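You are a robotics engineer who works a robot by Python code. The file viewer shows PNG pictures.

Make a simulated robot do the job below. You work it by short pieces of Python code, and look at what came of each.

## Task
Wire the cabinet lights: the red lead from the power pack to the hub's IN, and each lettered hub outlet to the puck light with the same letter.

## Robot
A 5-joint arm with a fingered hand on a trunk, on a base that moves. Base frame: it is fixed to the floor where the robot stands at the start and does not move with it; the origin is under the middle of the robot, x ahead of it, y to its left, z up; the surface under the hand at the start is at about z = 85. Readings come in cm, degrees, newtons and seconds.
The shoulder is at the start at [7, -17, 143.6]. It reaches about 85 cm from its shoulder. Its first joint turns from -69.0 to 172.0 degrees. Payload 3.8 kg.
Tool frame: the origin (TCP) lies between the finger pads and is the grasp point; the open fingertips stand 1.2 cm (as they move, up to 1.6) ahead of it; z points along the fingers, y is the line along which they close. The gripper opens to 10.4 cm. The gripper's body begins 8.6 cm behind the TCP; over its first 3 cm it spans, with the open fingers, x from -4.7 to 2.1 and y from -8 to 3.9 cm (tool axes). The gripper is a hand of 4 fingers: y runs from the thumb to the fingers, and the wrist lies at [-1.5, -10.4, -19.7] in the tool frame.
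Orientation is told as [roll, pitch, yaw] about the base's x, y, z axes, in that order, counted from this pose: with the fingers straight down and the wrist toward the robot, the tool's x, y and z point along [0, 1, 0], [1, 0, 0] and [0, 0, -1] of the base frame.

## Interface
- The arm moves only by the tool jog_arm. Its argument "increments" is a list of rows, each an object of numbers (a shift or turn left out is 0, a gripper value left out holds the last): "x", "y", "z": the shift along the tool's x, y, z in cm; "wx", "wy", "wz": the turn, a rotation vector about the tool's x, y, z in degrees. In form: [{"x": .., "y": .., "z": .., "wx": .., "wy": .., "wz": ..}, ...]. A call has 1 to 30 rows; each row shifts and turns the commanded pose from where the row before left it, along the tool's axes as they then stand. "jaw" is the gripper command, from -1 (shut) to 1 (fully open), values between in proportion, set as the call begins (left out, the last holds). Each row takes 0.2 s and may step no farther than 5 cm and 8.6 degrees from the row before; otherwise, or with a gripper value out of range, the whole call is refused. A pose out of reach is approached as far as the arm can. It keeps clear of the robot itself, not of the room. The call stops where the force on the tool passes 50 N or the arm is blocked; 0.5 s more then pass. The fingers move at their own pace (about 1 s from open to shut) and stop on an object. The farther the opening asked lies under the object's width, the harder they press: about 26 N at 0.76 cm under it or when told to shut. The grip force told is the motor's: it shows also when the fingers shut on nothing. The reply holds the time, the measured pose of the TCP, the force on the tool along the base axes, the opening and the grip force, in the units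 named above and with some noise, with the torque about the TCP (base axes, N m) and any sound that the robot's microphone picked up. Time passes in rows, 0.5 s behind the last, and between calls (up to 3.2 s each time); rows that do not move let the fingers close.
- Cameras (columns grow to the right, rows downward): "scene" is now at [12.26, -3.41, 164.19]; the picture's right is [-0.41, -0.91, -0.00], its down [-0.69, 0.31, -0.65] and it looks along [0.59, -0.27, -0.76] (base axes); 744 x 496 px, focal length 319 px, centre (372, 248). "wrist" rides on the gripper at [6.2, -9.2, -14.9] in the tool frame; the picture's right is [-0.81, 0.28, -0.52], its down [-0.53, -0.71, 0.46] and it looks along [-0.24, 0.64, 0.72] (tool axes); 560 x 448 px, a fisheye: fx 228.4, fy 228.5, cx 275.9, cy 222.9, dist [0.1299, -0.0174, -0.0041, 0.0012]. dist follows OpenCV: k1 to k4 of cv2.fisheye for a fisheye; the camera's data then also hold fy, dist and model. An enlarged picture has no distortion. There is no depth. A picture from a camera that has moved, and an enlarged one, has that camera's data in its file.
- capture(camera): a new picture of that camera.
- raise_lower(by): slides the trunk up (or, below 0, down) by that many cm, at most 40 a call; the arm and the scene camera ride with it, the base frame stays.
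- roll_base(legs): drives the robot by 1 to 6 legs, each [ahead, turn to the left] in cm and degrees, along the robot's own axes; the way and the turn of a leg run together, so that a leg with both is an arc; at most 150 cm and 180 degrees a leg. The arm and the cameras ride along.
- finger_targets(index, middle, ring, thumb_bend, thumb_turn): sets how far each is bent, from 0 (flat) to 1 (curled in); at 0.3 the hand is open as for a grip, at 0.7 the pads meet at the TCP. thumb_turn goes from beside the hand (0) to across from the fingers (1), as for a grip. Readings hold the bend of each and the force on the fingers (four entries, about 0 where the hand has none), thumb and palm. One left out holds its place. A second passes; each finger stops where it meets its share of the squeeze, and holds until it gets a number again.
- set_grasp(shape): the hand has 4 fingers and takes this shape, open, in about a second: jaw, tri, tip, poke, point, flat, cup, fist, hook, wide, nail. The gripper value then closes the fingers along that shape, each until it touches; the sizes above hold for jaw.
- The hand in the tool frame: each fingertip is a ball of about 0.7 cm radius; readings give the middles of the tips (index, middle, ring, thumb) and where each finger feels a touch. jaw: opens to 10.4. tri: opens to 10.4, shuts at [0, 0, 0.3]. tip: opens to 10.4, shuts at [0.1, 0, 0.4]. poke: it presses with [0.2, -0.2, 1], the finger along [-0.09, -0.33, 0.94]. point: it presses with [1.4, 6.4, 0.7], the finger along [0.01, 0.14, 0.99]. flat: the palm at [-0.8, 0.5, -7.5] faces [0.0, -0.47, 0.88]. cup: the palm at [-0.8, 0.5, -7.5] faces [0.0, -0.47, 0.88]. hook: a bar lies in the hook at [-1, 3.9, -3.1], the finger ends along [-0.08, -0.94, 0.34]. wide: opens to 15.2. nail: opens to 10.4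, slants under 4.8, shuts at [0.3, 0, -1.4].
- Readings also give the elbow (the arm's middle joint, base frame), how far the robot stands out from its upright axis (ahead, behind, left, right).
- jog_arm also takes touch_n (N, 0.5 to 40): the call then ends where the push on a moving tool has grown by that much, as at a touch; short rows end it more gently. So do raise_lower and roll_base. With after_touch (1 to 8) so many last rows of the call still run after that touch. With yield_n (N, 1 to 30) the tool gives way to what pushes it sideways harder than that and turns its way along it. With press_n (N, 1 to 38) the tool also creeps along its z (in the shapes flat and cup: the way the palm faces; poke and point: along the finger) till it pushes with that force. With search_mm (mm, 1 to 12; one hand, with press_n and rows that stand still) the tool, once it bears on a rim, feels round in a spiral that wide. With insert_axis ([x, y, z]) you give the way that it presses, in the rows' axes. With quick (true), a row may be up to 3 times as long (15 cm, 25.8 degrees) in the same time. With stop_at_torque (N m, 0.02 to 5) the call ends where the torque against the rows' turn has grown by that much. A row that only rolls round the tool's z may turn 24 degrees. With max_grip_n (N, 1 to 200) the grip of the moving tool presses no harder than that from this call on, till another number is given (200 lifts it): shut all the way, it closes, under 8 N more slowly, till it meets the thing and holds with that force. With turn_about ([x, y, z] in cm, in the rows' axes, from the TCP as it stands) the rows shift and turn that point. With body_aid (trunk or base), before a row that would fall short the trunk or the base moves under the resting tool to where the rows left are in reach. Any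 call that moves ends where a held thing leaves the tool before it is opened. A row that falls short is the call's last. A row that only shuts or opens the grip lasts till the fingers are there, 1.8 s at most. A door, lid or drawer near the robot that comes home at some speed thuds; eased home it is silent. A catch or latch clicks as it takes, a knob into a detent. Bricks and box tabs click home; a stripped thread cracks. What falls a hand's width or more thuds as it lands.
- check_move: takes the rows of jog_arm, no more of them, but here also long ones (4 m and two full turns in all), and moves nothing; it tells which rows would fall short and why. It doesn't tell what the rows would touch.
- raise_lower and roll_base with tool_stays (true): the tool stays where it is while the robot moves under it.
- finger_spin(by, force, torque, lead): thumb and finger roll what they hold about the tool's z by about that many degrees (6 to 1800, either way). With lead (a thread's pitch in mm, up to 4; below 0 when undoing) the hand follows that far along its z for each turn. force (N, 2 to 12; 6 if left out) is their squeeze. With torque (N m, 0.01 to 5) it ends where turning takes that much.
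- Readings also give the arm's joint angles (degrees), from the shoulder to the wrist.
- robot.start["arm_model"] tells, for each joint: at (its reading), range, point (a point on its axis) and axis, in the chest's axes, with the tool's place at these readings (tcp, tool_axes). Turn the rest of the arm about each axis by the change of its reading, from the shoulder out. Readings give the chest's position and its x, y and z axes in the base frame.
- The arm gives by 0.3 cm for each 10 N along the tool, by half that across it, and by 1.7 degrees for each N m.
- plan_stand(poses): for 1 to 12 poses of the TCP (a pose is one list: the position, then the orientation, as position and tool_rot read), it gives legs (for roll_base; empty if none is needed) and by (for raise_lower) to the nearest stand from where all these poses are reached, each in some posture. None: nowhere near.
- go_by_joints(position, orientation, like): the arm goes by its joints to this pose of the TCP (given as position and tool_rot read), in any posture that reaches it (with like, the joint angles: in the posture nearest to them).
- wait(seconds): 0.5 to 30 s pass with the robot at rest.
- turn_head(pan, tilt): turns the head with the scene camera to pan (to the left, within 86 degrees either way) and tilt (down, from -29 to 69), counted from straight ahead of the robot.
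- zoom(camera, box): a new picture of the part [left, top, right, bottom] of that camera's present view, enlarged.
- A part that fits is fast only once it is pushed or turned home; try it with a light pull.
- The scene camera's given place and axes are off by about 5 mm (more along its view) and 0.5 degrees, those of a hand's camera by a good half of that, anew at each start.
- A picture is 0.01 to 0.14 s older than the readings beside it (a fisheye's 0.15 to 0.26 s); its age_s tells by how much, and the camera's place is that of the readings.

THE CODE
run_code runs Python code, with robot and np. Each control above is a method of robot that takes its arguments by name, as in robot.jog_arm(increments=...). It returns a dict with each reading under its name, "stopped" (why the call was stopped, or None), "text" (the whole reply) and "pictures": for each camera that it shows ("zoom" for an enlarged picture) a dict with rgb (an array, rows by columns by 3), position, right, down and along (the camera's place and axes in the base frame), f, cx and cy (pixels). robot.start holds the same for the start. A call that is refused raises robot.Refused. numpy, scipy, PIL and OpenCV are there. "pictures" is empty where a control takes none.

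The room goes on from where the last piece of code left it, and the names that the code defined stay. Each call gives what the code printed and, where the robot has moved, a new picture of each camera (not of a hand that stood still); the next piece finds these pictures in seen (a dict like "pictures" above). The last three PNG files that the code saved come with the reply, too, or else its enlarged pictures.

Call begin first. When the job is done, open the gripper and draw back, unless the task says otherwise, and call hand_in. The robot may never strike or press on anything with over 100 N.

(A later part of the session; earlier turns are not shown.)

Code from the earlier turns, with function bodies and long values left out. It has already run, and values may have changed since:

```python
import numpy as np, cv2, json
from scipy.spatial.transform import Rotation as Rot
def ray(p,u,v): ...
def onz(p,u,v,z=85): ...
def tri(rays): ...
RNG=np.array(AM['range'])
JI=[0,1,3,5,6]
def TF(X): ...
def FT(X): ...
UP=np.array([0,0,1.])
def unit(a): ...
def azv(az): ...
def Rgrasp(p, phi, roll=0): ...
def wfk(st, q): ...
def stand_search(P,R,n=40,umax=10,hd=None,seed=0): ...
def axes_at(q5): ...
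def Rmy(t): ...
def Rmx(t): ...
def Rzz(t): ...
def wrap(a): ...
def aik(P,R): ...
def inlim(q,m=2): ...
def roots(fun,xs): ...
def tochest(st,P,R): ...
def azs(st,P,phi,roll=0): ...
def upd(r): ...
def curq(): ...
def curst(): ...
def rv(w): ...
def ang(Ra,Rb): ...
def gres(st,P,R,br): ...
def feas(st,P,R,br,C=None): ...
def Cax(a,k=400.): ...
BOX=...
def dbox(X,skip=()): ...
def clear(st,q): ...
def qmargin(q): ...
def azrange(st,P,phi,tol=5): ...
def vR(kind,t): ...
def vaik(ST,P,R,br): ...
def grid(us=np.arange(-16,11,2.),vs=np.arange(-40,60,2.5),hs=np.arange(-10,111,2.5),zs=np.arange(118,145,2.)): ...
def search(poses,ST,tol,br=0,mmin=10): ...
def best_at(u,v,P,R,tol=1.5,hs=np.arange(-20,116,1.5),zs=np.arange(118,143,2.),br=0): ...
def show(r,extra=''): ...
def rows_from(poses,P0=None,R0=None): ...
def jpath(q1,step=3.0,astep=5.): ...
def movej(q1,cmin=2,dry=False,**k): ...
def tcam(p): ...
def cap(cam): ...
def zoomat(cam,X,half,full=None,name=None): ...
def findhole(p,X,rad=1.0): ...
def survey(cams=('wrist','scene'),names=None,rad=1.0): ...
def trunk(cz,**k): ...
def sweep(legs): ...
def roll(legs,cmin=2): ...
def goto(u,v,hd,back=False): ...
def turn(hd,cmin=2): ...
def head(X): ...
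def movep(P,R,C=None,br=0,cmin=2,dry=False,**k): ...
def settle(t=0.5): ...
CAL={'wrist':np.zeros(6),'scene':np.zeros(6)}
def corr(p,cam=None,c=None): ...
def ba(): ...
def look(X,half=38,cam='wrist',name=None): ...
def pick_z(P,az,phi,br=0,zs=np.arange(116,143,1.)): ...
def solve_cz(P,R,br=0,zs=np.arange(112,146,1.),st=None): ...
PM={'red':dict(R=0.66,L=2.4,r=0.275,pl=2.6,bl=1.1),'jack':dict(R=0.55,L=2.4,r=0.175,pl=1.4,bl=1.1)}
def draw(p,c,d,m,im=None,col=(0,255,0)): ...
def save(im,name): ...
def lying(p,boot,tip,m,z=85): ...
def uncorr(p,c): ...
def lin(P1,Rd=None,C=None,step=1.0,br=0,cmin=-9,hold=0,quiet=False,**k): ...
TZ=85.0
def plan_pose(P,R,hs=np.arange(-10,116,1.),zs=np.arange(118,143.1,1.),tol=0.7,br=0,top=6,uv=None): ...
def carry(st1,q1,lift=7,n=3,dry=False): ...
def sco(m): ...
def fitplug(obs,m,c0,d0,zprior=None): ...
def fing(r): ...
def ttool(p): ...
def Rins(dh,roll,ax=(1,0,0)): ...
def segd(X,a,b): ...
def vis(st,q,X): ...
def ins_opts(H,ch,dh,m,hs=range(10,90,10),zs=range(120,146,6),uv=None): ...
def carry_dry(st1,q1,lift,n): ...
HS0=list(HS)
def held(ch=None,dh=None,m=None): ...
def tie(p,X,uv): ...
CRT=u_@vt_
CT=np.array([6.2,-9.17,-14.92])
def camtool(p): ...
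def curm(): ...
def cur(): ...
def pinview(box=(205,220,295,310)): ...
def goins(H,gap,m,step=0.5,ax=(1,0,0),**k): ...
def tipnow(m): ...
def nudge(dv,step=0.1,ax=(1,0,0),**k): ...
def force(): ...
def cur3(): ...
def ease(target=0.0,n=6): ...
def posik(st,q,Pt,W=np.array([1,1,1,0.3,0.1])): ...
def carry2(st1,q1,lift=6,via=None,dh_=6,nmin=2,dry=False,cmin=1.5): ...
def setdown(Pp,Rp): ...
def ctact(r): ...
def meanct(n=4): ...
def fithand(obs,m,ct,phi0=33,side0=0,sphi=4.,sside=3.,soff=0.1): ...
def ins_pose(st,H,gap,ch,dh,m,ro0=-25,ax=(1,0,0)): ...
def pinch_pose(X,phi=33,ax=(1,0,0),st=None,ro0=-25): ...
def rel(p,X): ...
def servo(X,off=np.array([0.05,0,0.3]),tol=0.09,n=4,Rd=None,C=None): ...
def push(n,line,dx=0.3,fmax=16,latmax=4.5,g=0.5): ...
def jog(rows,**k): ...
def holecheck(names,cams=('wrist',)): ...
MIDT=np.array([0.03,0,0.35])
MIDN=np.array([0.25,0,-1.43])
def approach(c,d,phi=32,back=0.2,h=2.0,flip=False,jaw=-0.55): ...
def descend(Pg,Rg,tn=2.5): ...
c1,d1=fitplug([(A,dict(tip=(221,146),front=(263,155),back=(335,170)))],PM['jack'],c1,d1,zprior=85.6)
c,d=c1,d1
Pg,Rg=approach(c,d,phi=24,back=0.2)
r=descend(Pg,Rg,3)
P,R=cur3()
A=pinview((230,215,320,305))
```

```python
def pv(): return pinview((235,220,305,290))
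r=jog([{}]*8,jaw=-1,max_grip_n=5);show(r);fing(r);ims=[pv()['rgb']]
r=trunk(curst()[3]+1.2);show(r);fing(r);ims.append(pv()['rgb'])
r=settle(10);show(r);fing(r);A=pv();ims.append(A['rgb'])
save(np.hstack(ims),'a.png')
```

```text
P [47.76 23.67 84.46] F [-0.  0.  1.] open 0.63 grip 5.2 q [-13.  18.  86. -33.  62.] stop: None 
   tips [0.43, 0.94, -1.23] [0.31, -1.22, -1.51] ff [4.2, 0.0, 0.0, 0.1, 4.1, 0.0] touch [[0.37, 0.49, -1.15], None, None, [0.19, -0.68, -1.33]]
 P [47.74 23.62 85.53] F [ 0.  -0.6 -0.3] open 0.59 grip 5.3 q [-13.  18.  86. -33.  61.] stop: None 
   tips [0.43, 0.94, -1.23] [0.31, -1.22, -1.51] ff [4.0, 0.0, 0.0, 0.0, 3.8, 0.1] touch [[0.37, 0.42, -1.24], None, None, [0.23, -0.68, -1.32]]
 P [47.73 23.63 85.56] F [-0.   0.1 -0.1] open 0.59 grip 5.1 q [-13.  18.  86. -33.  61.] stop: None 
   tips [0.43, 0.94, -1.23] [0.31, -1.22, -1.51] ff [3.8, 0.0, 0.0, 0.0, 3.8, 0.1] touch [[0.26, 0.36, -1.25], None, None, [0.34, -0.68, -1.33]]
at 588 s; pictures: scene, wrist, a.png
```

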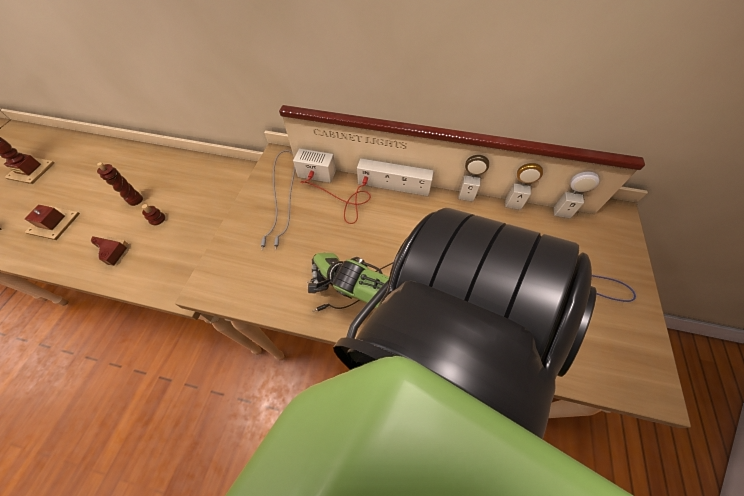

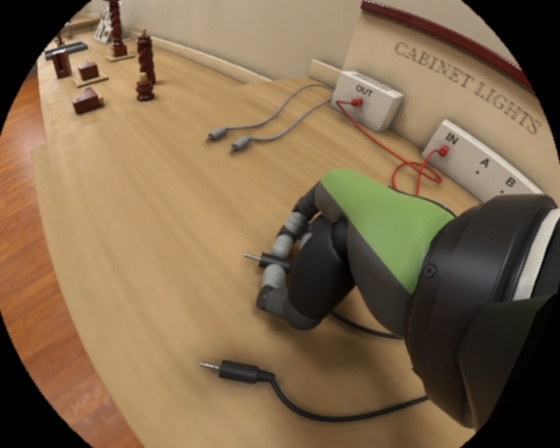

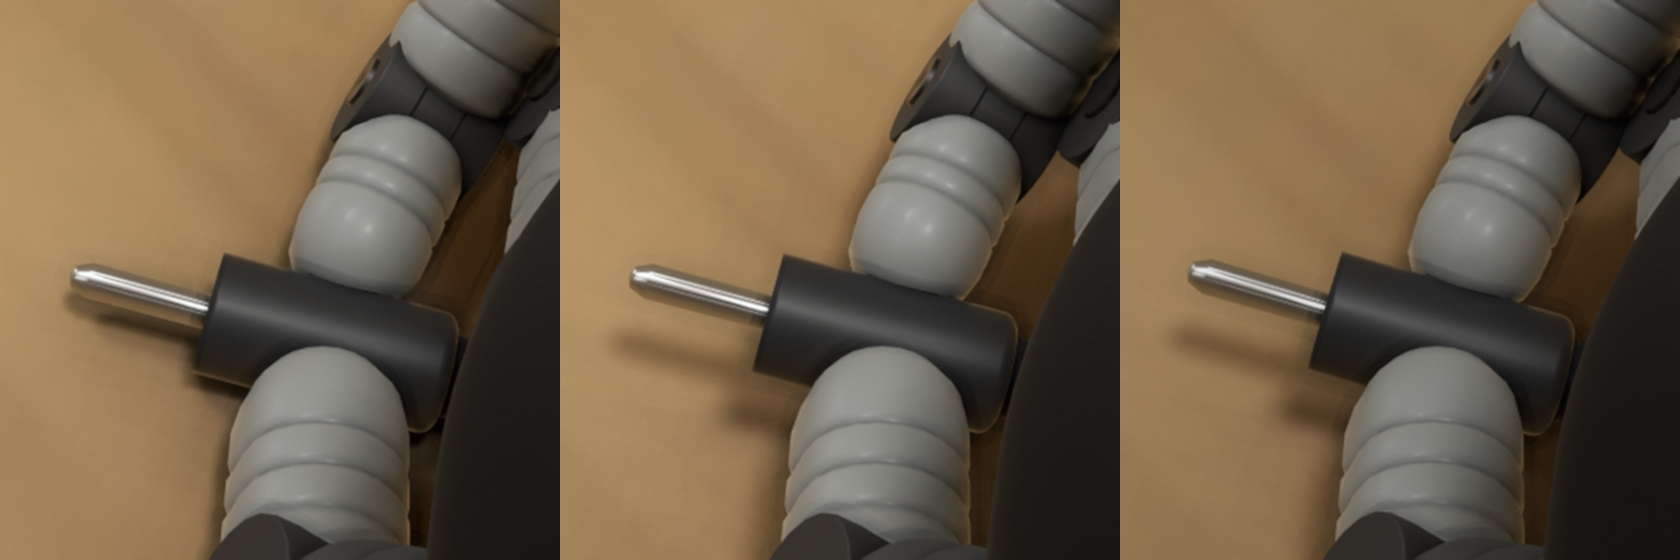

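```python
r=jog([{}]*8,max_grip_n=10);show(r);fing(r);ims=[pv()['rgb']]
r=settle(10);show(r);fing(r);ims.append(pv()['rgb'])
r=settle(15);show(r);fing(r);A=pv();ims.append(A['rgb'])
save(np.hstack(ims),'a.png')
```

```text
P [47.73 23.63 85.56] F [ 0.  -0.1 -0.1] open 0.46 grip 4.3 q [-13.  18.  86. -33.  61.] stop: None 
   tips [0.38, 0.79, -1.28] [0.31, -1.22, -1.51] ff [4.6, 0.0, 0.0, 0.1, 4.5, 0.0] touch [[0.33, 0.5, -1.2], None, None, [0.31, -0.71, -1.26]]
 P [47.73 23.63 85.56] F [ 0.  -0.  -0.2] open 0.49 grip 4.8 q [-13.  18.  86. -33.  61.] stop: None 
   tips [0.38, 0.79, -1.28] [0.27, -1.28, -1.36] ff [4.0, 0.0, 0.1, 0.1, 4.1, 0.0] touch [[0.33, 0.38, -1.23], None, None, [0.32, -0.78, -1.34]]
 P [47.73 23.63 85.56] F [-0.   0.  -0.1] open 0.5 grip 4.3 q [-13.  18.  86. -33.  61.] stop: None 
   tips [0.38, 0.79, -1.28] [0.29, -1.29, -1.51] ff [4.7, 0.0, 0.1, 0.0, 4.6, 0.0] touch [[0.31, 0.35, -1.17], None, None, [0.28, -0.83, -1.28]]
at 615 s; pictures: scene, wrist, a.png
```

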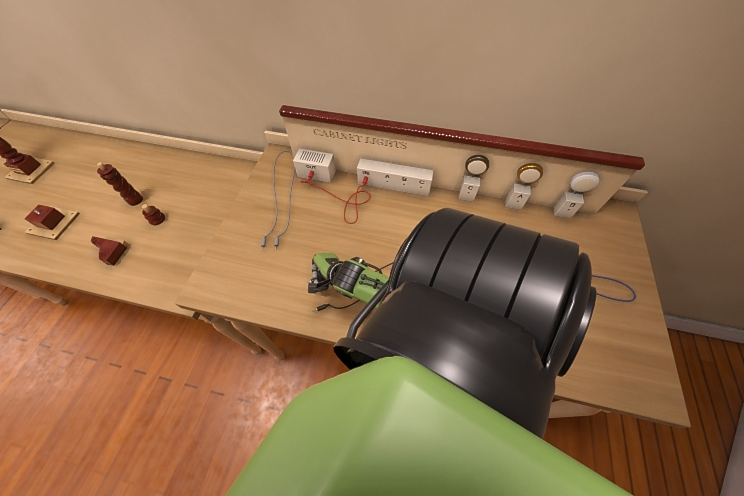

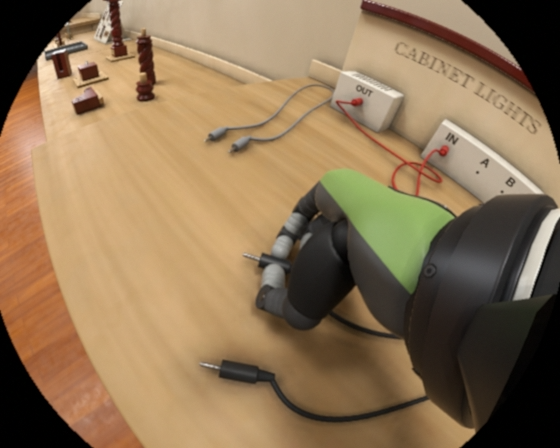

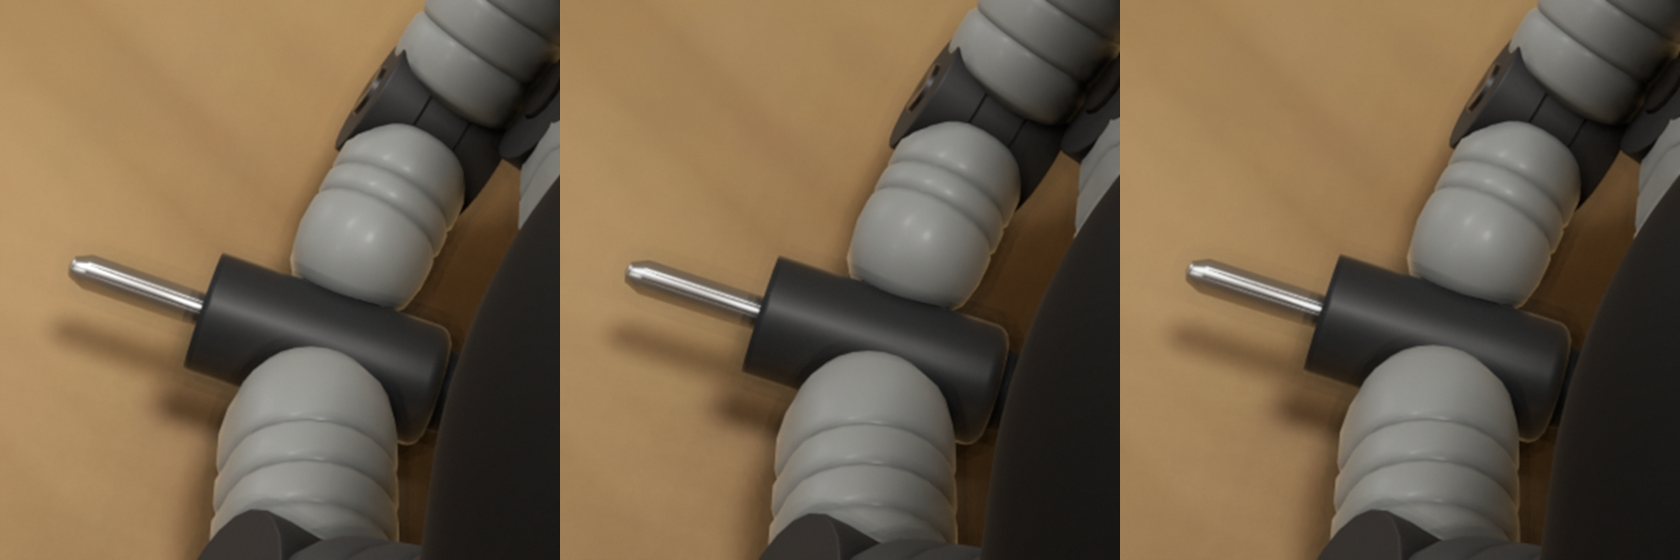

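```python
P,R=cur();r=lin(P+[0,0,-1.3],R,C=Cax(R[:,1],10),step=0.1,touch_n=2)
r=jog([{}]*5,jaw=-0.55,max_grip_n=5);r=trunk(148.5)
P,R=cur();r=lin(P+[4,-4,5],R,step=1.5);settle()
A=look([88.5,44,107],30,name='a.png');B=look([88.5,44,107],36,'scene',name='b.png')
```

```text
dev 0.1 cl [11.8  0.5] P [47.89 23.55 84.48] F [ 0.5 -0.3  1.2] open 0.52 grip 4.9 q [-12.  18.  83. -30.  61.] stop: stopped in row 13: the force on the tool changed by as much as was asked; the commanded pose now lies on the row's line, as far along as the tool got 
dev 3.1 cl [15.2  4. ] P [51.86 19.32 91.85] F [-0.1 -0.1  0.3] open 2.36 grip 0.0 q [-21.  28.  95. -35.  72.] stop: None
at 623 s; pictures: scene, wrist, a.png, b.png
```

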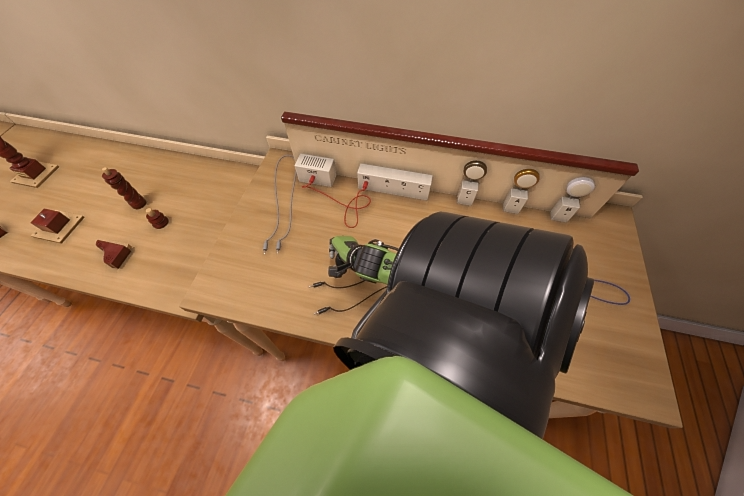

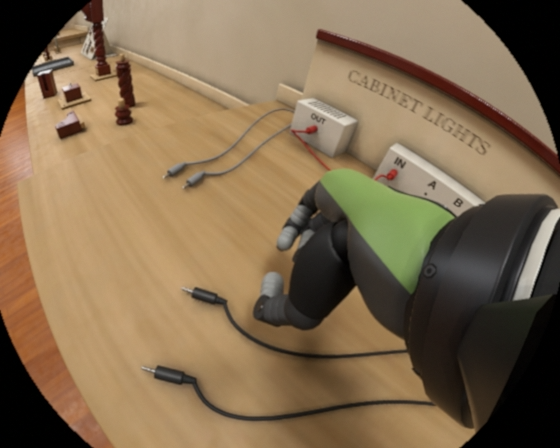

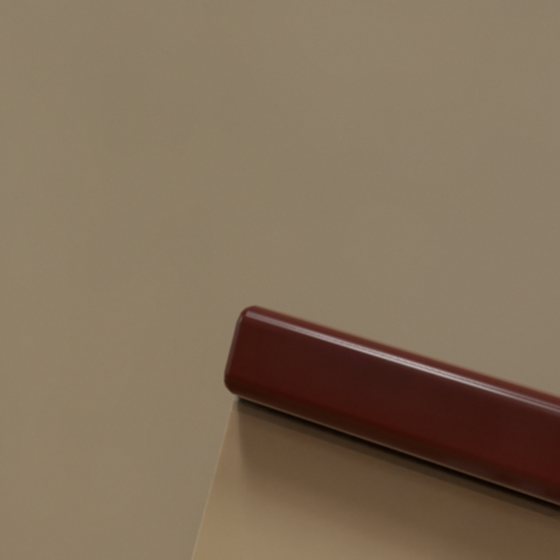

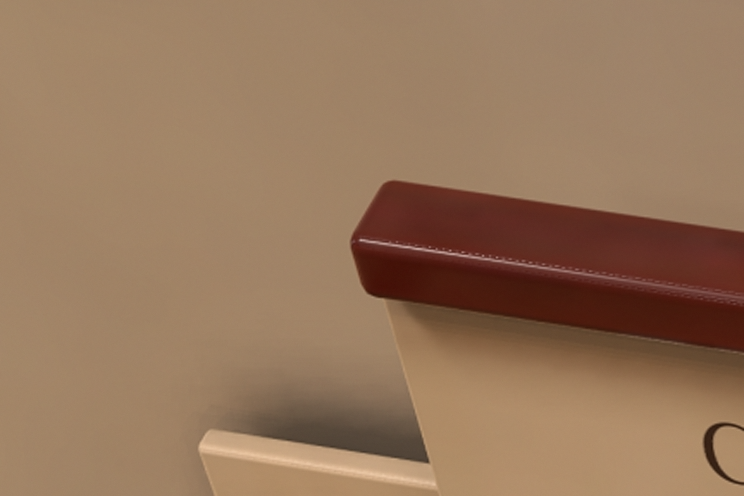

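```python
print('top front',tri([ray(A,244,304),ray(B,350,238)]),'bottom front',tri([ray(A,222,390),ray(B,367,295)]))
CAMR=CRT;CC=CT+CAL['wrist'][:3]-1.9*CAMR[:,2]
HS0=[h for h in HS0 if h[1]!=2.8]+[(CC+1.0*(sx*CAMR[:,0]+sy*CAMR[:,1]+sz*CAMR[:,2]),0.5) for sx in(-1,1) for sy in(-1,1) for sz in(-1,1)]+[(CC-2.6*CAMR[:,2],1.0)]
held()
c=np.array([66.8,-41.2,85.6]);d=azv(81)
o=plan_pose(c-d*4+[0,0,-1],Rgrasp(d,27),zs=np.arange(128,141.1),top=3);st1,q1=o[0]
carry2(st1,q1,8,via=[[58,0,97],[62,-30,97]],dry=True)
r=carry2(st1,q1,8,via=[[58,0,97],[62,-30,97]]);head([72,-30,86])
A=look([68.5,-41.5,85.6],50,name='a.png')
```

```text
top front (array([ 88.89,  44.48, 107.23]), [0.008623021244524598, 0.008623021244518109]) bottom front (array([ 89.1 ,  44.6 , 105.13]), [0.005942460380353062, 0.005942460380339586])
[  5.85  -6.98  45.   136.  ] res 0.1 m 28.0 [-38.  58.  34.  37. 114.] [11.5  0.6]
[  5.85  -6.98  42.   135.  ] res 0.0 m 27.0 [-39.  61.  41.  33. 115.] [11.5  0.6]
[  5.85  -6.98  40.   134.  ] res -0.5 m 25.0 [-41.  64.  46.  30. 117.] [11.5  0.4]
1 [ 66. 147.] [54. 15. 92.] [55.  9. 95.] [-36.  46. 101. -19.  80.] [19.   8.2]
2 [ 61. 147.] [56.  5. 95.] [59. -4. 97.] [-55.  76.  97.  -1.  89.] [21.4 11.8]
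3 [ 55. 146.] [59. -8. 97.] [ 61. -17.  97.] [-62.  82.  78.  28.  98.] [20.1 12.9]
4 [ 50. 145.] [ 60. -22.  97.] [ 64. -30.  96.] [-60.  76.  63.  34. 106.] [21.2 12. ]
5 [ 45. 144.] [ 62. -35.  96.] [ 66. -45.  93.] [-38.  58.  34.  37. 114.] [19.5  8.6]
worst [18.95  8.18]
worst [18.95  8.18]
None P [ 66.1  -45.18  92.64] F [ 0.4 -0.3 -0.4] open 2.36 grip 0.1 q [-38.  59.  34.  37. 114.] stop: None 
[  5.75  -7.08  45.03 143.97]
at 642 s; pictures: scene, wrist, a.png
```

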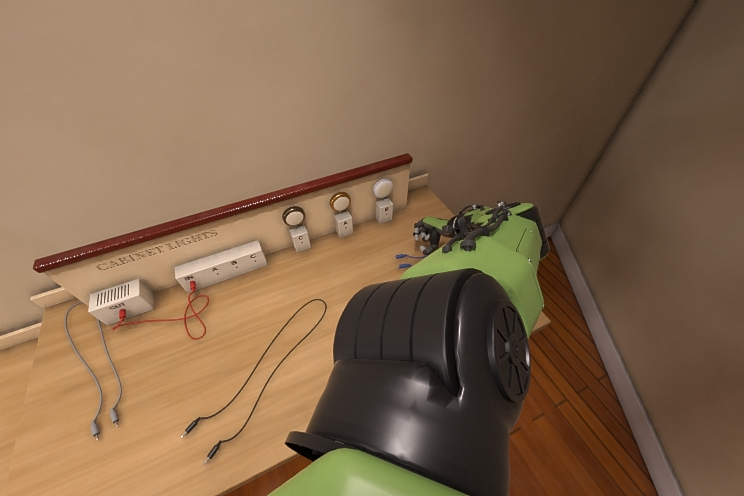

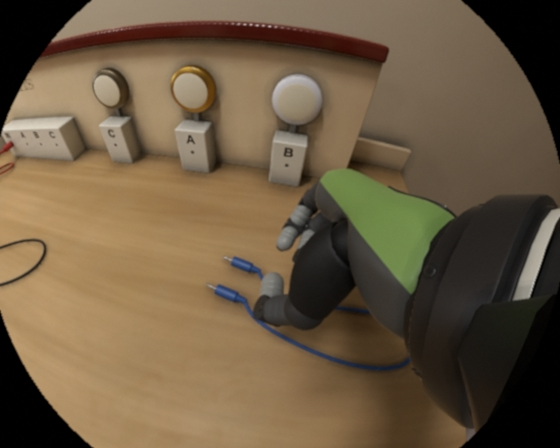

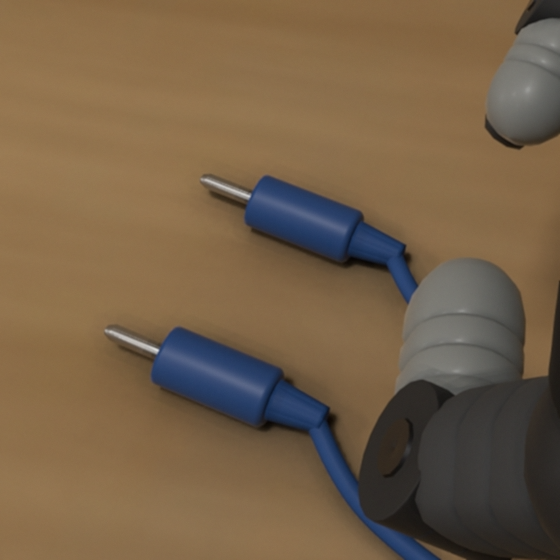

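```python
BOX[7]=((88.7,-58,105),(92.5,45,107.4));BLO=np.array([b[0] for b in BOX]);BHI=np.array([b[1] for b in BOX]);BHI[6,2]=107
c2,d2=lying(A,(323,417),(107,331),PM['jack'],TZ);c1,d1=lying(A,(402,253),(202,180),PM['jack'],TZ)
r=upd(robot.set_grasp(shape='tip'));MID=MIDT
c,d=c2,d2
Pg,Rg=approach(c,d,phi=22,back=0.0,jaw=-0.57)
r=descend(Pg,Rg,2.2)
A=pinview();save(draw(A,c,d,PM['jack']),'a.png')
```

```text
centre [ 66.16 -40.83  85.6 ] az 77.4 len 4.76
centre [ 69.96 -41.76  85.6 ] az 77.8 len 4.8
cz [(141.8, array([-38.,  56.,  48.,  17., 111.]))]
movej n 4 clear [18.02  6.59] zmin 90.3 end [ 66.17 -41.02  90.3 ]
 P [ 66.16 -41.01  90.35] F [-0.3  0.1  0.1] open 2.34 grip 0.0 q [-38.  56.  48.  17. 112.] stop: None 
dev 0.2 cl [16.   4.6] P [ 66.19 -40.92  88.26] F [ 0.2 -1.  -0.8] open 2.34 grip 0.1 q [-38.  56.  49.  17. 112.] stop: None 
 P [ 66.12 -40.91  86.84] F [0.6 0.3 0.1] open 2.34 grip 0.0 q [-38.  56.  48.  17. 111.] stop: None 
dev 0.3 cl [13.2  2. ] P [ 66.16 -40.94  86.39] F [ 0.5 -0.2  0.1] open 2.37 grip 0.1 q [-37.  56.  48.  17. 111.] stop: stopped in row 9: the force on the tool changed by as much as was asked; the commanded pose now lies on the row's line, as far along as the tool got 
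   tips [0.03, 1.85, 0.43] [-0.03, -1.98, 0.26] ff [0.1, 0.0, 0.0, 0.1, 0.4, 0.1] touch [None, None, None, [-0.63, -2.1, 1.1]]
target [ 66.12 -40.99  86.16] at [ 66.08 -40.97  86.34]
at 654 s; pictures: scene, wrist, a.png
```

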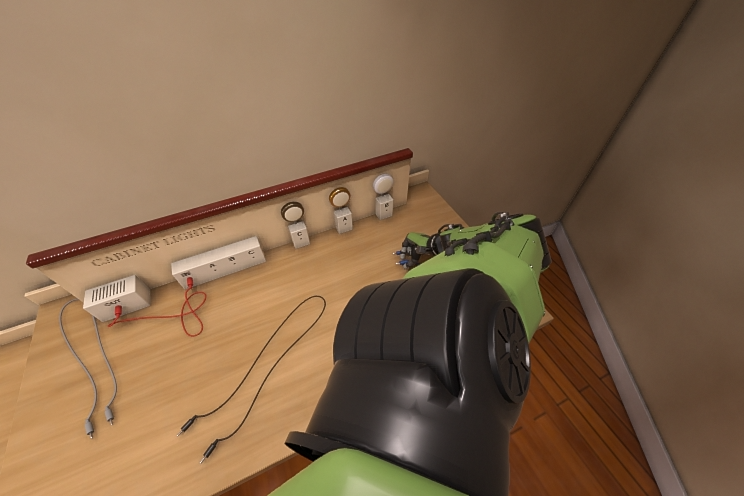

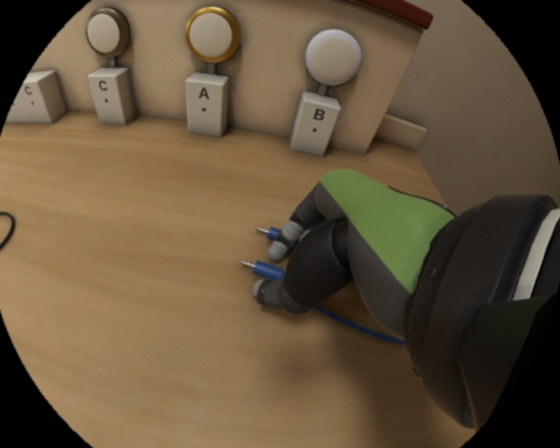

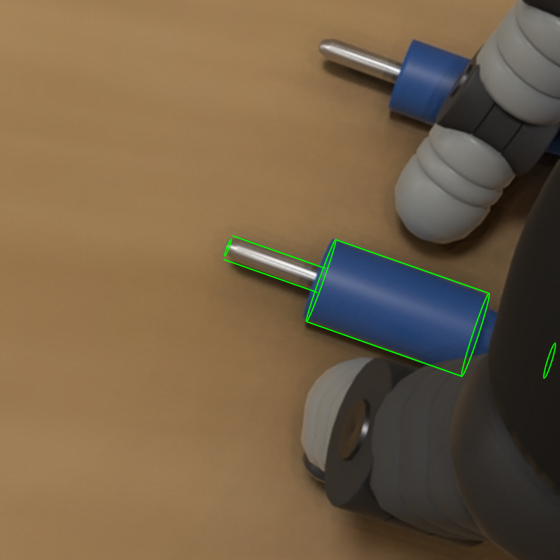

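```python
P,R=cur();st=curst()
Cs=np.eye(3)+6*np.outer(UP,UP)+3*np.outer(R[:,1],R[:,1])
def describe(R): 
    x=unit(np.cross(UP,R[:,1]));return 'az %.0f phi %.0f roll %.0f'%(np.degrees(np.arctan2(x[1],x[0])),np.degrees(np.arcsin(R[2,0]/max(1e-6,np.sqrt(1-R[2,1]**2)))),np.degrees(np.arcsin(R[2,1])))
for Pt in ([64,-37],[62,-33],[61,-29],[60,-25]):
    o=feas(st,np.r_[Pt,86.9],R,0,Cs);print(Pt,describe(o[0]),o[1].round(0))
```

```text
[64, -37] az 86 phi 22 roll -3 [-43.  58.  58.  16. 110.]
Traceback (most recent call last):
  File "code112", line 7, in <module>
    o=feas(st,np.r_[Pt,86.9],R,0,Cs);print(Pt,describe(o[0]),o[1].round(0))
                                                       ~^^^
TypeError: 'NoneType' object is not subscriptable
at 654 s; pictures: none, as the robot has not moved
```

```python
feas0=feas
def wik(st,P,R,C,q):
    w,V=np.linalg.eigh(C);Wm=V@np.diag(w**-0.5)@V.T;q=np.array(q,float)
    def f(q):
        p,Rr,_=wfk(st,q);return np.r_[(p-P)*3,Wm@Rot.from_matrix(Rr@R.T).as_rotvec()]
    for it in range(40):
        e=f(q);J=np.array([(f(q+np.eye(5)[i]*0.01)-e)/0.01 for i in range(5)]).T
        dq=-np.linalg.solve(J.T@J+1e-7*np.eye(5),J.T@e);m=np.abs(dq).max();q=np.clip(q+dq*min(1,6/m),RNG[JI,0]+1.5,RNG[JI,1]-1.5)
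        if m<0.01: break
    p,Rr,_=wfk(st,q)
    return (Rr,q) if np.linalg.norm(p-P)<0.05 else None
def feas(st,P,R,br,C=None):
    C=np.eye(3) if C is None else C
    o=feas0(st,P,R,br,C)
    if o is None or not inlim(o[1],1): o=wik(st,np.array(P,float),R,C,curq())
    return o
for Pt in ([64,-37],[62,-33],[61,-29],[60,-25],[63,-25]):
    o=feas(st,np.r_[Pt,86.9],R,0,Cs);print(Pt,describe(o[0]),o[1].round(0))
```

```text
[64, -37] az 86 phi 22 roll -3 [-43.  58.  58.  16. 110.]
[62, -33] az 85 phi 17 roll -5 [-50.  62.  75.  -2. 114.]
[61, -29] az 78 phi 13 roll -4 [-49.  61.  87. -21. 116.]
[60, -25] az 79 phi 15 roll -4 [-46.  58.  92. -26. 112.]
[63, -25] az 79 phi 19 roll -2 [-42.  57.  86. -19. 111.]
at 654 s; pictures: none, as the robot has not moved
```

```python
r=jog([{}]*8,jaw=-1,max_grip_n=4);show(r);fing(r)
r=trunk(curst()[3]+0.6);show(r);fing(r)
for Pt in ([63.5,-37],[62,-25]):
    r=lin(np.r_[Pt,86.95],R,C=Cs,step=1.0);fing(r);print(describe(cur()[1]))
    if r['stopped']: break
A=pinview();save(A['rgb'],'a.png')
```

```text
P [ 66.16 -40.95  86.4 ] F [-0.4 -0.2  1. ] open 0.82 grip 4.1 q [-37.  56.  48.  17. 111.] stop: None 
   tips [0.08, 1.16, 0.41] [-0.01, -1.13, 0.3] ff [3.5, 0.1, 0.0, 0.0, 4.1, 0.0] touch [[0.0, 0.66, 0.51], None, None, [-0.02, -0.56, 0.5]]
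 P [ 66.15 -40.88  86.86] F [1.1 0.1 0.4] open 0.78 grip 4.1 q [-37.  56.  48.  17. 111.] stop: None 
   tips [0.08, 1.16, 0.41] [-0.03, -1.03, 0.29] ff [3.3, 0.0, 0.0, 0.0, 3.3, 0.0] touch [[0.01, 0.6, 0.63], None, None, [-0.09, -0.54, 0.5]]
dev 8.6 cl [14.8  3.2] P [ 63.77 -37.    87.02] F [-0.5  0.3 -0.2] open 0.83 grip 4.3 q [-43.  58.  58.  16. 109.] stop: None 
   tips [0.08, 1.16, 0.41] [0.05, -0.99, 0.29] ff [3.7, 0.1, 0.1, 0.1, 3.4, 0.0] touch [[0.01, 0.67, 0.57], None, None, [0.04, -0.54, 0.44]]
az 86 phi 22 roll -2
dev 5.3 cl [15.3  3.2] P [ 62.   -24.91  87.1 ] F [-0.2 -0.2 -0.8] open 0.7 grip 3.5 q [-43.  56.  87. -20. 109.] stop: None 
   tips [0.08, 1.16, 0.41] [0.11, -1.02, 0.29] ff [3.0, 0.0, 0.0, 0.0, 3.0, 0.0] touch [[0.03, 0.58, 0.61], None, None, [0.05, -0.5, 0.5]]
az 80 phi 18 roll -2
at 662 s; pictures: scene, wrist, a.png
```

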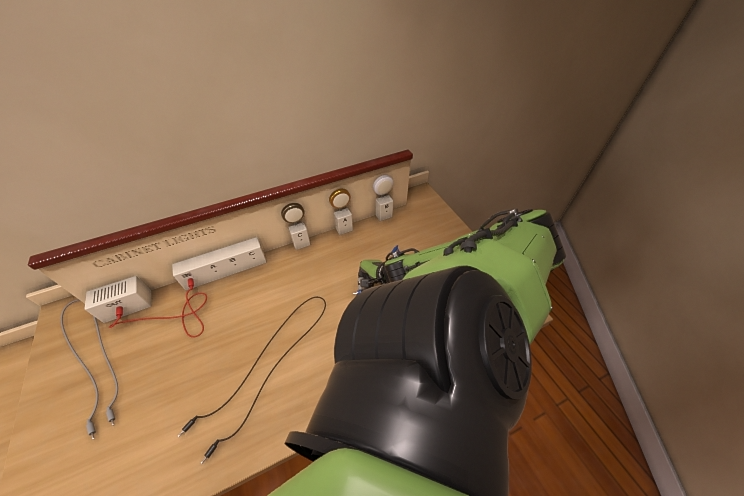

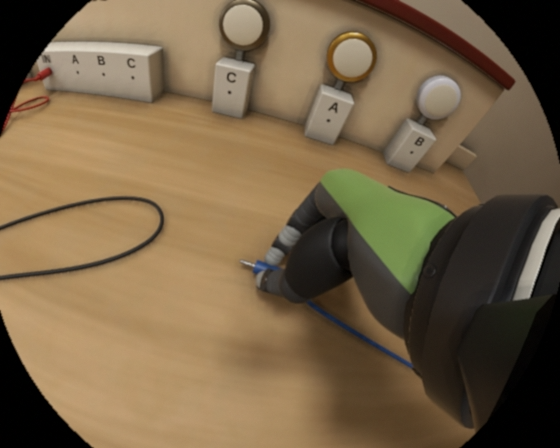

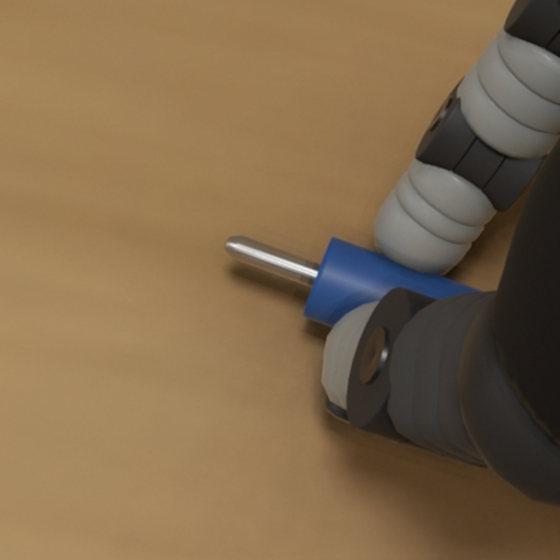

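```python
r=trunk(curst()[3]-0.5,touch_n=3)
r=jog([{}]*5,jaw=-0.55);r=trunk(148.5)
r=upd(robot.set_grasp(shape='nail'));MID=MIDN;r=jog([{}]*3,jaw=-0.55,max_grip_n=5)
o=plan_pose(c1-d1*4+[0,0,-1],Rgrasp(d1,27),zs=np.arange(128,141.1),top=3,tol=1);st1,q1=o[0]
r=carry2(st1,q1,8,nmin=3)
A=look(c1,50,name='a.png')
```

```text
[  5.73  -7.05  47.   134.  ] res 0.3 m 28.0 [-37.  60.  30.  37. 119.] [11.5  0.6]
[  5.73  -7.05  43.   133.  ] res 0.7 m 27.0 [-39.  64.  39.  32. 120.] [11.5  0.7]
[  5.73  -7.05  48.   134.  ] res -0.4 m 27.0 [-37.  60.  29.  38. 120.] [11.5  0.5]
worst [19.5   8.63]
None P [ 69.37 -45.58  92.69] F [-0.2  0.2  0.2] open 2.37 grip 0.1 q [-37.  60.  30.  37. 119.] stop: None 
[  5.76  -6.99  47.03 141.98]
at 678 s; pictures: scene, wrist, a.png
```

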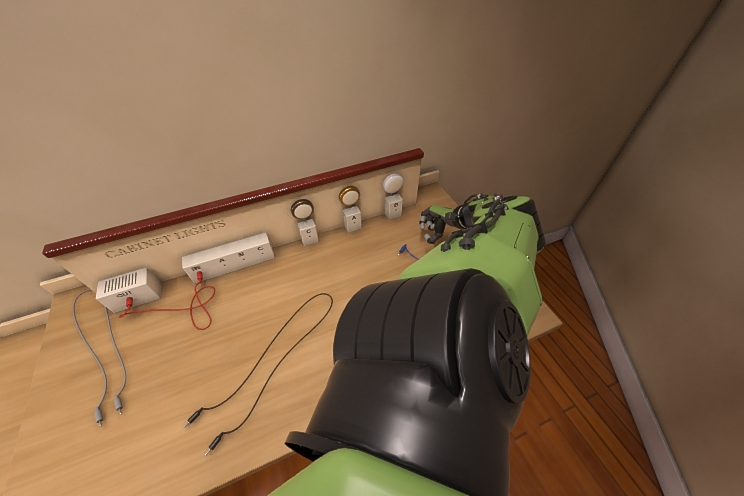

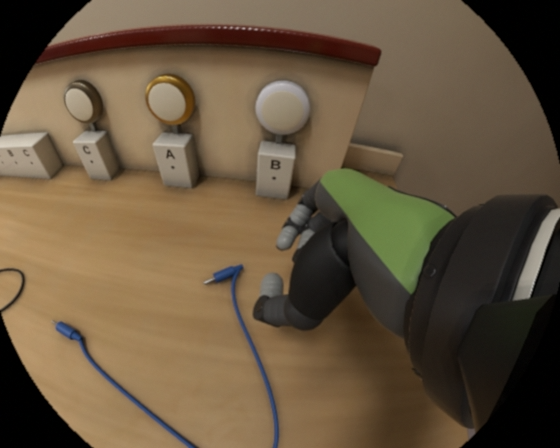

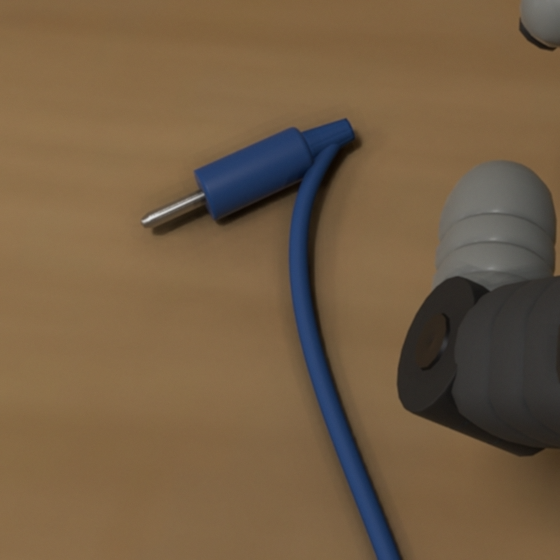

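```python
c1,d1=lying(A,(349,128),(143,222),PM['jack'],TZ)
W=cap('wrist');W['tool']=cur();W['cam']='wrist';W=corr(W)
print('cord',[onz(W,*q,85.17).round(1)[:2].tolist() for q in [(234,290),(245,330),(268,385),(277,430),(195,446),(130,395),(85,350),(80,337),(57,323)]])
st=curst()
for flip in (False,True):
    for phi in (25,10,0,-15,-30):
        print(flip,phi,best_at(st[0],st[1],c1+[0,0,0.6],Rgrasp(-d1 if flip else d1,phi),zs=np.arange(118,145,1.)),[best_at(st[0],st[1],[73,-28,86.3],Rgrasp(azv(a+(180 if flip else 0)),phi),tol=3,zs=np.arange(118,145,1.)) for a in (40,70)])
```

```text
centre [ 72.12 -40.68  85.6 ] az 125.0 len 4.83
cord [[70.5, -42.0], [66.3, -43.8], [61.2, -46.5], [57.3, -47.6], [55.1, -40.7], [58.2, -34.0], [61.0, -27.7], [62.1, -26.5], [62.7, -22.7]]
False 25 None [(31.0, 137.0, 63), (50.5, 144.0, 41)]
False 10 (55.0, 127.0, 16) [(40.0, 144.0, 60), (5.5, 142.0, 34)]
False 0 (61.0, 133.0, 17) [(41.5, 144.0, 53), (26.5, 144.0, 52)]
False -15 (59.5, 141.0, 26) [(46.0, 143.0, 44), (43.0, 143.0, 58)]
False -30 (47.5, 144.0, 41) [(53.5, 140.0, 34), (55.0, 143.0, 51)]
True 25 (37.0, 131.0, 15) [None, None]
True 10 (35.5, 127.0, 12) [None, None]
True 0 None [None, None]
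True -15 None [None, None]
True -30 None [(64.0, 123.0, 11), None]
at 678 s; pictures: none, as the robot has not moved
```

```python
r=upd(robot.set_grasp(shape='tip'));MID=MIDT
trunk(148.5)
c,d=c1,d1
Pg,Rg=approach(c,d,phi=-28,back=-0.2,jaw=-0.6)
r=descend(Pg,Rg,2.2)
A=pinview();save(draw(A,c,d,PM['jack']),'a.png')
st=curst()
for Pt,a in (([73,-37],105),([73,-33],85),([73,-29],65),([74,-27],50)):
    Rd=Rgrasp(azv(a),-28);o=feas(st,np.r_[Pt,86.9],Rd,0,np.eye(3)+6*np.outer(UP,UP)+2*np.outer(Rd[:,1],Rd[:,1]));print(Pt,describe(o[0]),o[1].round(0))
```

```text
cz [(141.6, array([-33.,  57.,  55.,  -0.,  44.]))]
movej n 16 clear [21.05 10.11] zmin 92.9 end [ 71.93 -40.41  92.94]
 P [ 71.97 -40.26  93.  ] F [ 0.6 -0.5  0.1] open 2.03 grip 0.1 q [-31.  56.  54.  -0.  43.] stop: None 
dev 0.3 cl [16.3  5.4] P [ 72.02 -40.41  87.99] F [ 0.3 -0.1  0. ] open 2.03 grip 0.0 q [-32.  57.  54.  -1.  44.] stop: None 
 P [ 71.89 -40.41  86.71] F [-0.2  0.1  0.4] open 2.03 grip 0.0 q [-32.  57.  54.  -1.  43.] stop: None 
dev 0.7 cl [13.7  2.9] P [ 71.91 -40.34  86.44] F [-0.6  0.4  1.6] open 2.06 grip 0.1 q [-31.  56.  53.  -1.  42.] stop: stopped in row 8: the force on the tool changed by as much as was asked; the commanded pose now lies on the row's line, as far along as the tool got 
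   tips [-0.03, 1.71, 0.32] [-0.03, -1.82, 0.32] ff [0.0, 0.0, 0.0, 0.1, 0.1, 0.1] touch None
target [ 71.92 -40.41  86.17] at [ 71.89 -40.46  86.39]
[73, -37] az 106 phi -30 roll 1 [-25.  54.  63. -28.  50.]
[73, -33] az 85 phi -30 roll 1 [-11.  48.  64. -52.  52.]
[73, -29] az 66 phi -26 roll -1 [  2.  43.  57. -67.  58.]
[74, -27] az 52 phi -22 roll -2 [ 12.  41.  47. -71.  64.]
at 692 s; pictures: scene, wrist, a.png
```

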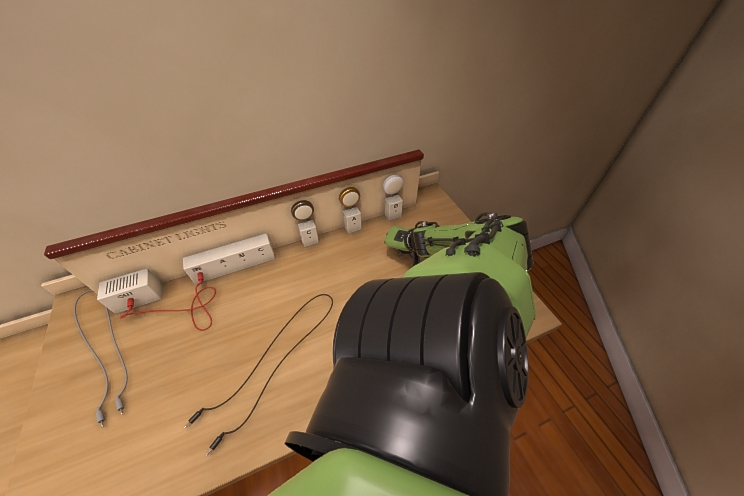

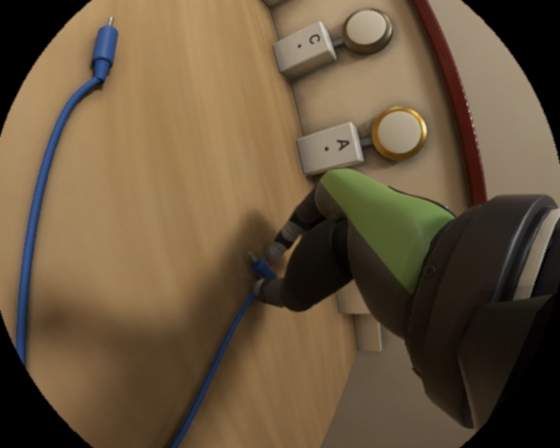

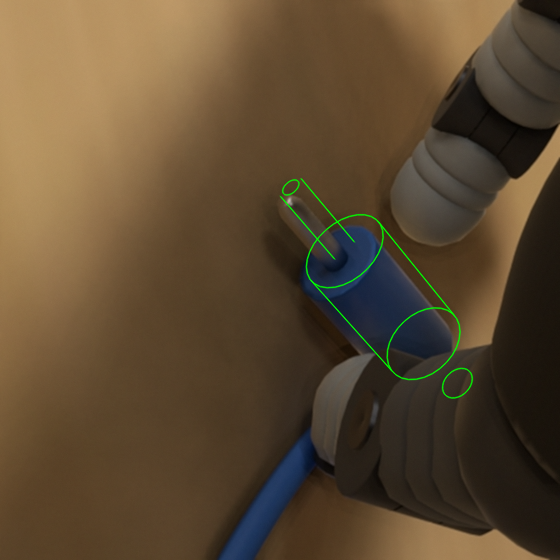

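```python
P,R=cur();r=lin(P+[0,0,0.4],R,C=Cax(R[:,1],10),step=0.3)
P,R=cur();r=lin(P+d*0.4,R,C=Cax(R[:,1],10),step=0.3)
P,R=cur();r=lin(P+[0,0,-1.1],R,C=Cax(R[:,1],10),step=0.08,touch_n=2.5);fing(r)
r=jog([{}]*8,jaw=-1,max_grip_n=4);show(r);fing(r)
r=trunk(curst()[3]+0.6);show(r);fing(r)
A=pinview();save(A['rgb'],'a.png')
```

```text
dev 0.2 cl [14.7  3.8] P [ 72.   -40.38  86.66] F [ 0.2 -0.9  0.2] open 2.15 grip 0.0 q [-32.  56.  54.  -1.  43.] stop: None 
dev 0.3 cl [14.8  3.9] P [ 71.68 -39.9   86.8 ] F [-0.1  0.6  0.3] open 2.13 grip 0.2 q [-32.  57.  56.  -2.  44.] stop: None 
dev 0.1 cl [13.7  2.8] P [ 71.57 -39.98  86.25] F [ 0.3 -0.5  0.8] open 2.07 grip 0.1 q [-31.  56.  54.  -1.  42.] stop: stopped in row 10: the force on the tool changed by as much as was asked; the commanded pose now lies on the row's line, as far along as the tool got 
   tips [-0.03, 1.71, 0.32] [0.02, -1.74, 0.33] ff [0.0, 0.0, 0.0, 0.1, 0.0, 0.0] touch None
 P [ 71.62 -40.02  86.27] F [0.2 0.5 1.2] open 0.49 grip 2.9 q [-31.  56.  54.  -1.  42.] stop: None 
   tips [0.08, 0.8, 0.45] [-0.05, -1.28, 0.33] ff [3.9, 0.1, 0.0, 0.1, 3.5, 0.0] touch [[0.06, 0.42, 0.62], None, None, [0.05, -0.78, 0.35]]
 P [ 71.7  -40.18  86.83] F [-0.4 -0.3 -0.5] open 0.48 grip 2.2 q [-31.  56.  54.  -1.  42.] stop: None 
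   tips [0.08, 0.8, 0.45] [-0.05, -1.28, 0.33] ff [3.3, 0.0, 0.1, 0.0, 3.5, 0.0] touch [[0.02, 0.37, 0.65], None, None, [0.09, -0.83, 0.5]]
at 700 s; pictures: scene, wrist, a.png
```

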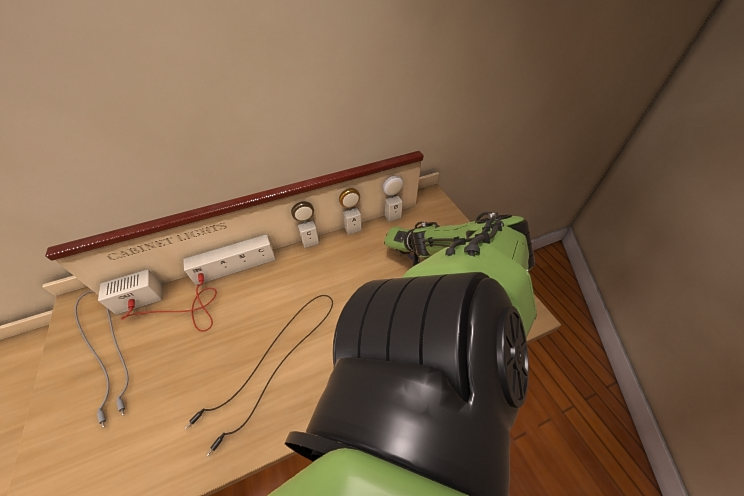

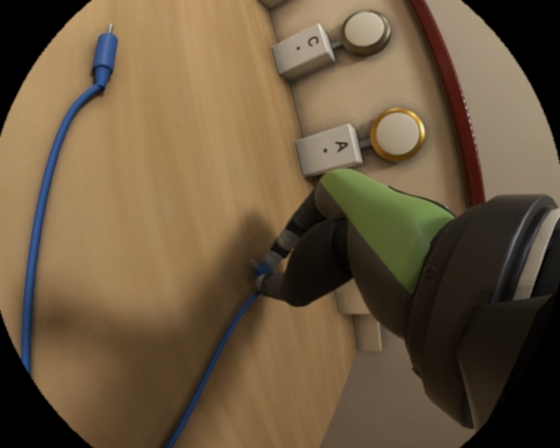

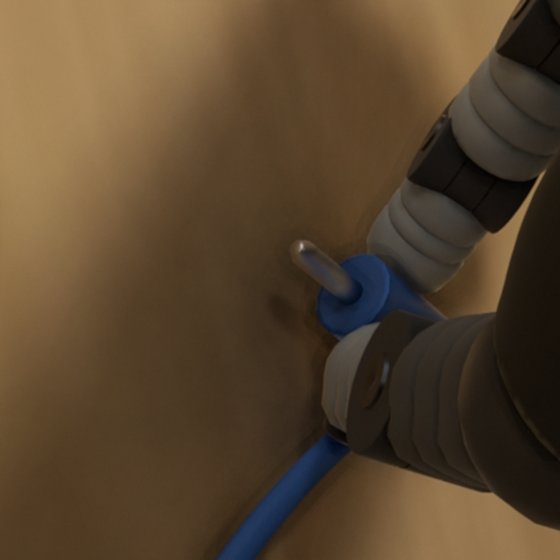

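```python
for Pt,a in (([73,-36],100),([73,-29],66),([74.5,-26],50)):
    Rd=Rgrasp(azv(a),-28);r=lin(np.r_[Pt,86.95],Rd,C=np.eye(3)+6*np.outer(UP,UP)+2*np.outer(Rd[:,1],Rd[:,1]),step=1.3);fing(r);print(describe(cur()[1]))
    if r['stopped']: break
if not r['stopped']: r=trunk(curst()[3]-0.5,touch_n=3)
r=jog([{}]*5,jaw=-0.55);r=trunk(148.5);settle()
A=look(cur()[0]*[1,1,0]+[0,0,85.6],55,name='a.png')
```

```text
dev 2.4 cl [14.6  3.9] P [ 73.06 -35.89  87.01] F [1.2 0.2 1.1] open 0.48 grip 2.8 q [-21.  52.  63. -35.  50.] stop: None 
   tips [0.08, 0.8, 0.45] [-0.05, -1.28, 0.33] ff [3.3, 0.0, 0.0, 0.0, 3.3, 0.1] touch [[0.04, 0.31, 0.52], None, None, [0.16, -0.83, 0.54]]
az 100 phi -30 roll 1
dev 2.7 cl [14.6  4.1] P [ 73.01 -28.79  87.08] F [-0.6 -0.3  0.2] open 0.48 grip 3.1 q [  1.  43.  58. -66.  58.] stop: None 
   tips [0.08, 0.8, 0.45] [-0.05, -1.28, 0.33] ff [3.3, 0.0, 0.1, 0.1, 3.3, 0.0] touch [[0.13, 0.25, 0.6], None, None, [0.1, -0.83, 0.49]]
az 67 phi -26 roll -1
dev 8.1 cl [13.2  4.3] P [ 74.57 -26.07  87.08] F [-0.6  0.3  0.2] open 0.48 grip 3.0 q [ 13.  40.  46. -69.  63.] stop: None 
   tips [0.08, 0.8, 0.45] [-0.05, -1.28, 0.33] ff [3.4, 0.0, 0.0, 0.1, 3.2, 0.0] touch [[0.07, 0.37, 0.68], None, None, [0.0, -0.77, 0.49]]
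az 53 phi -21 roll -2
at 709 s; pictures: scene, wrist, a.png
```

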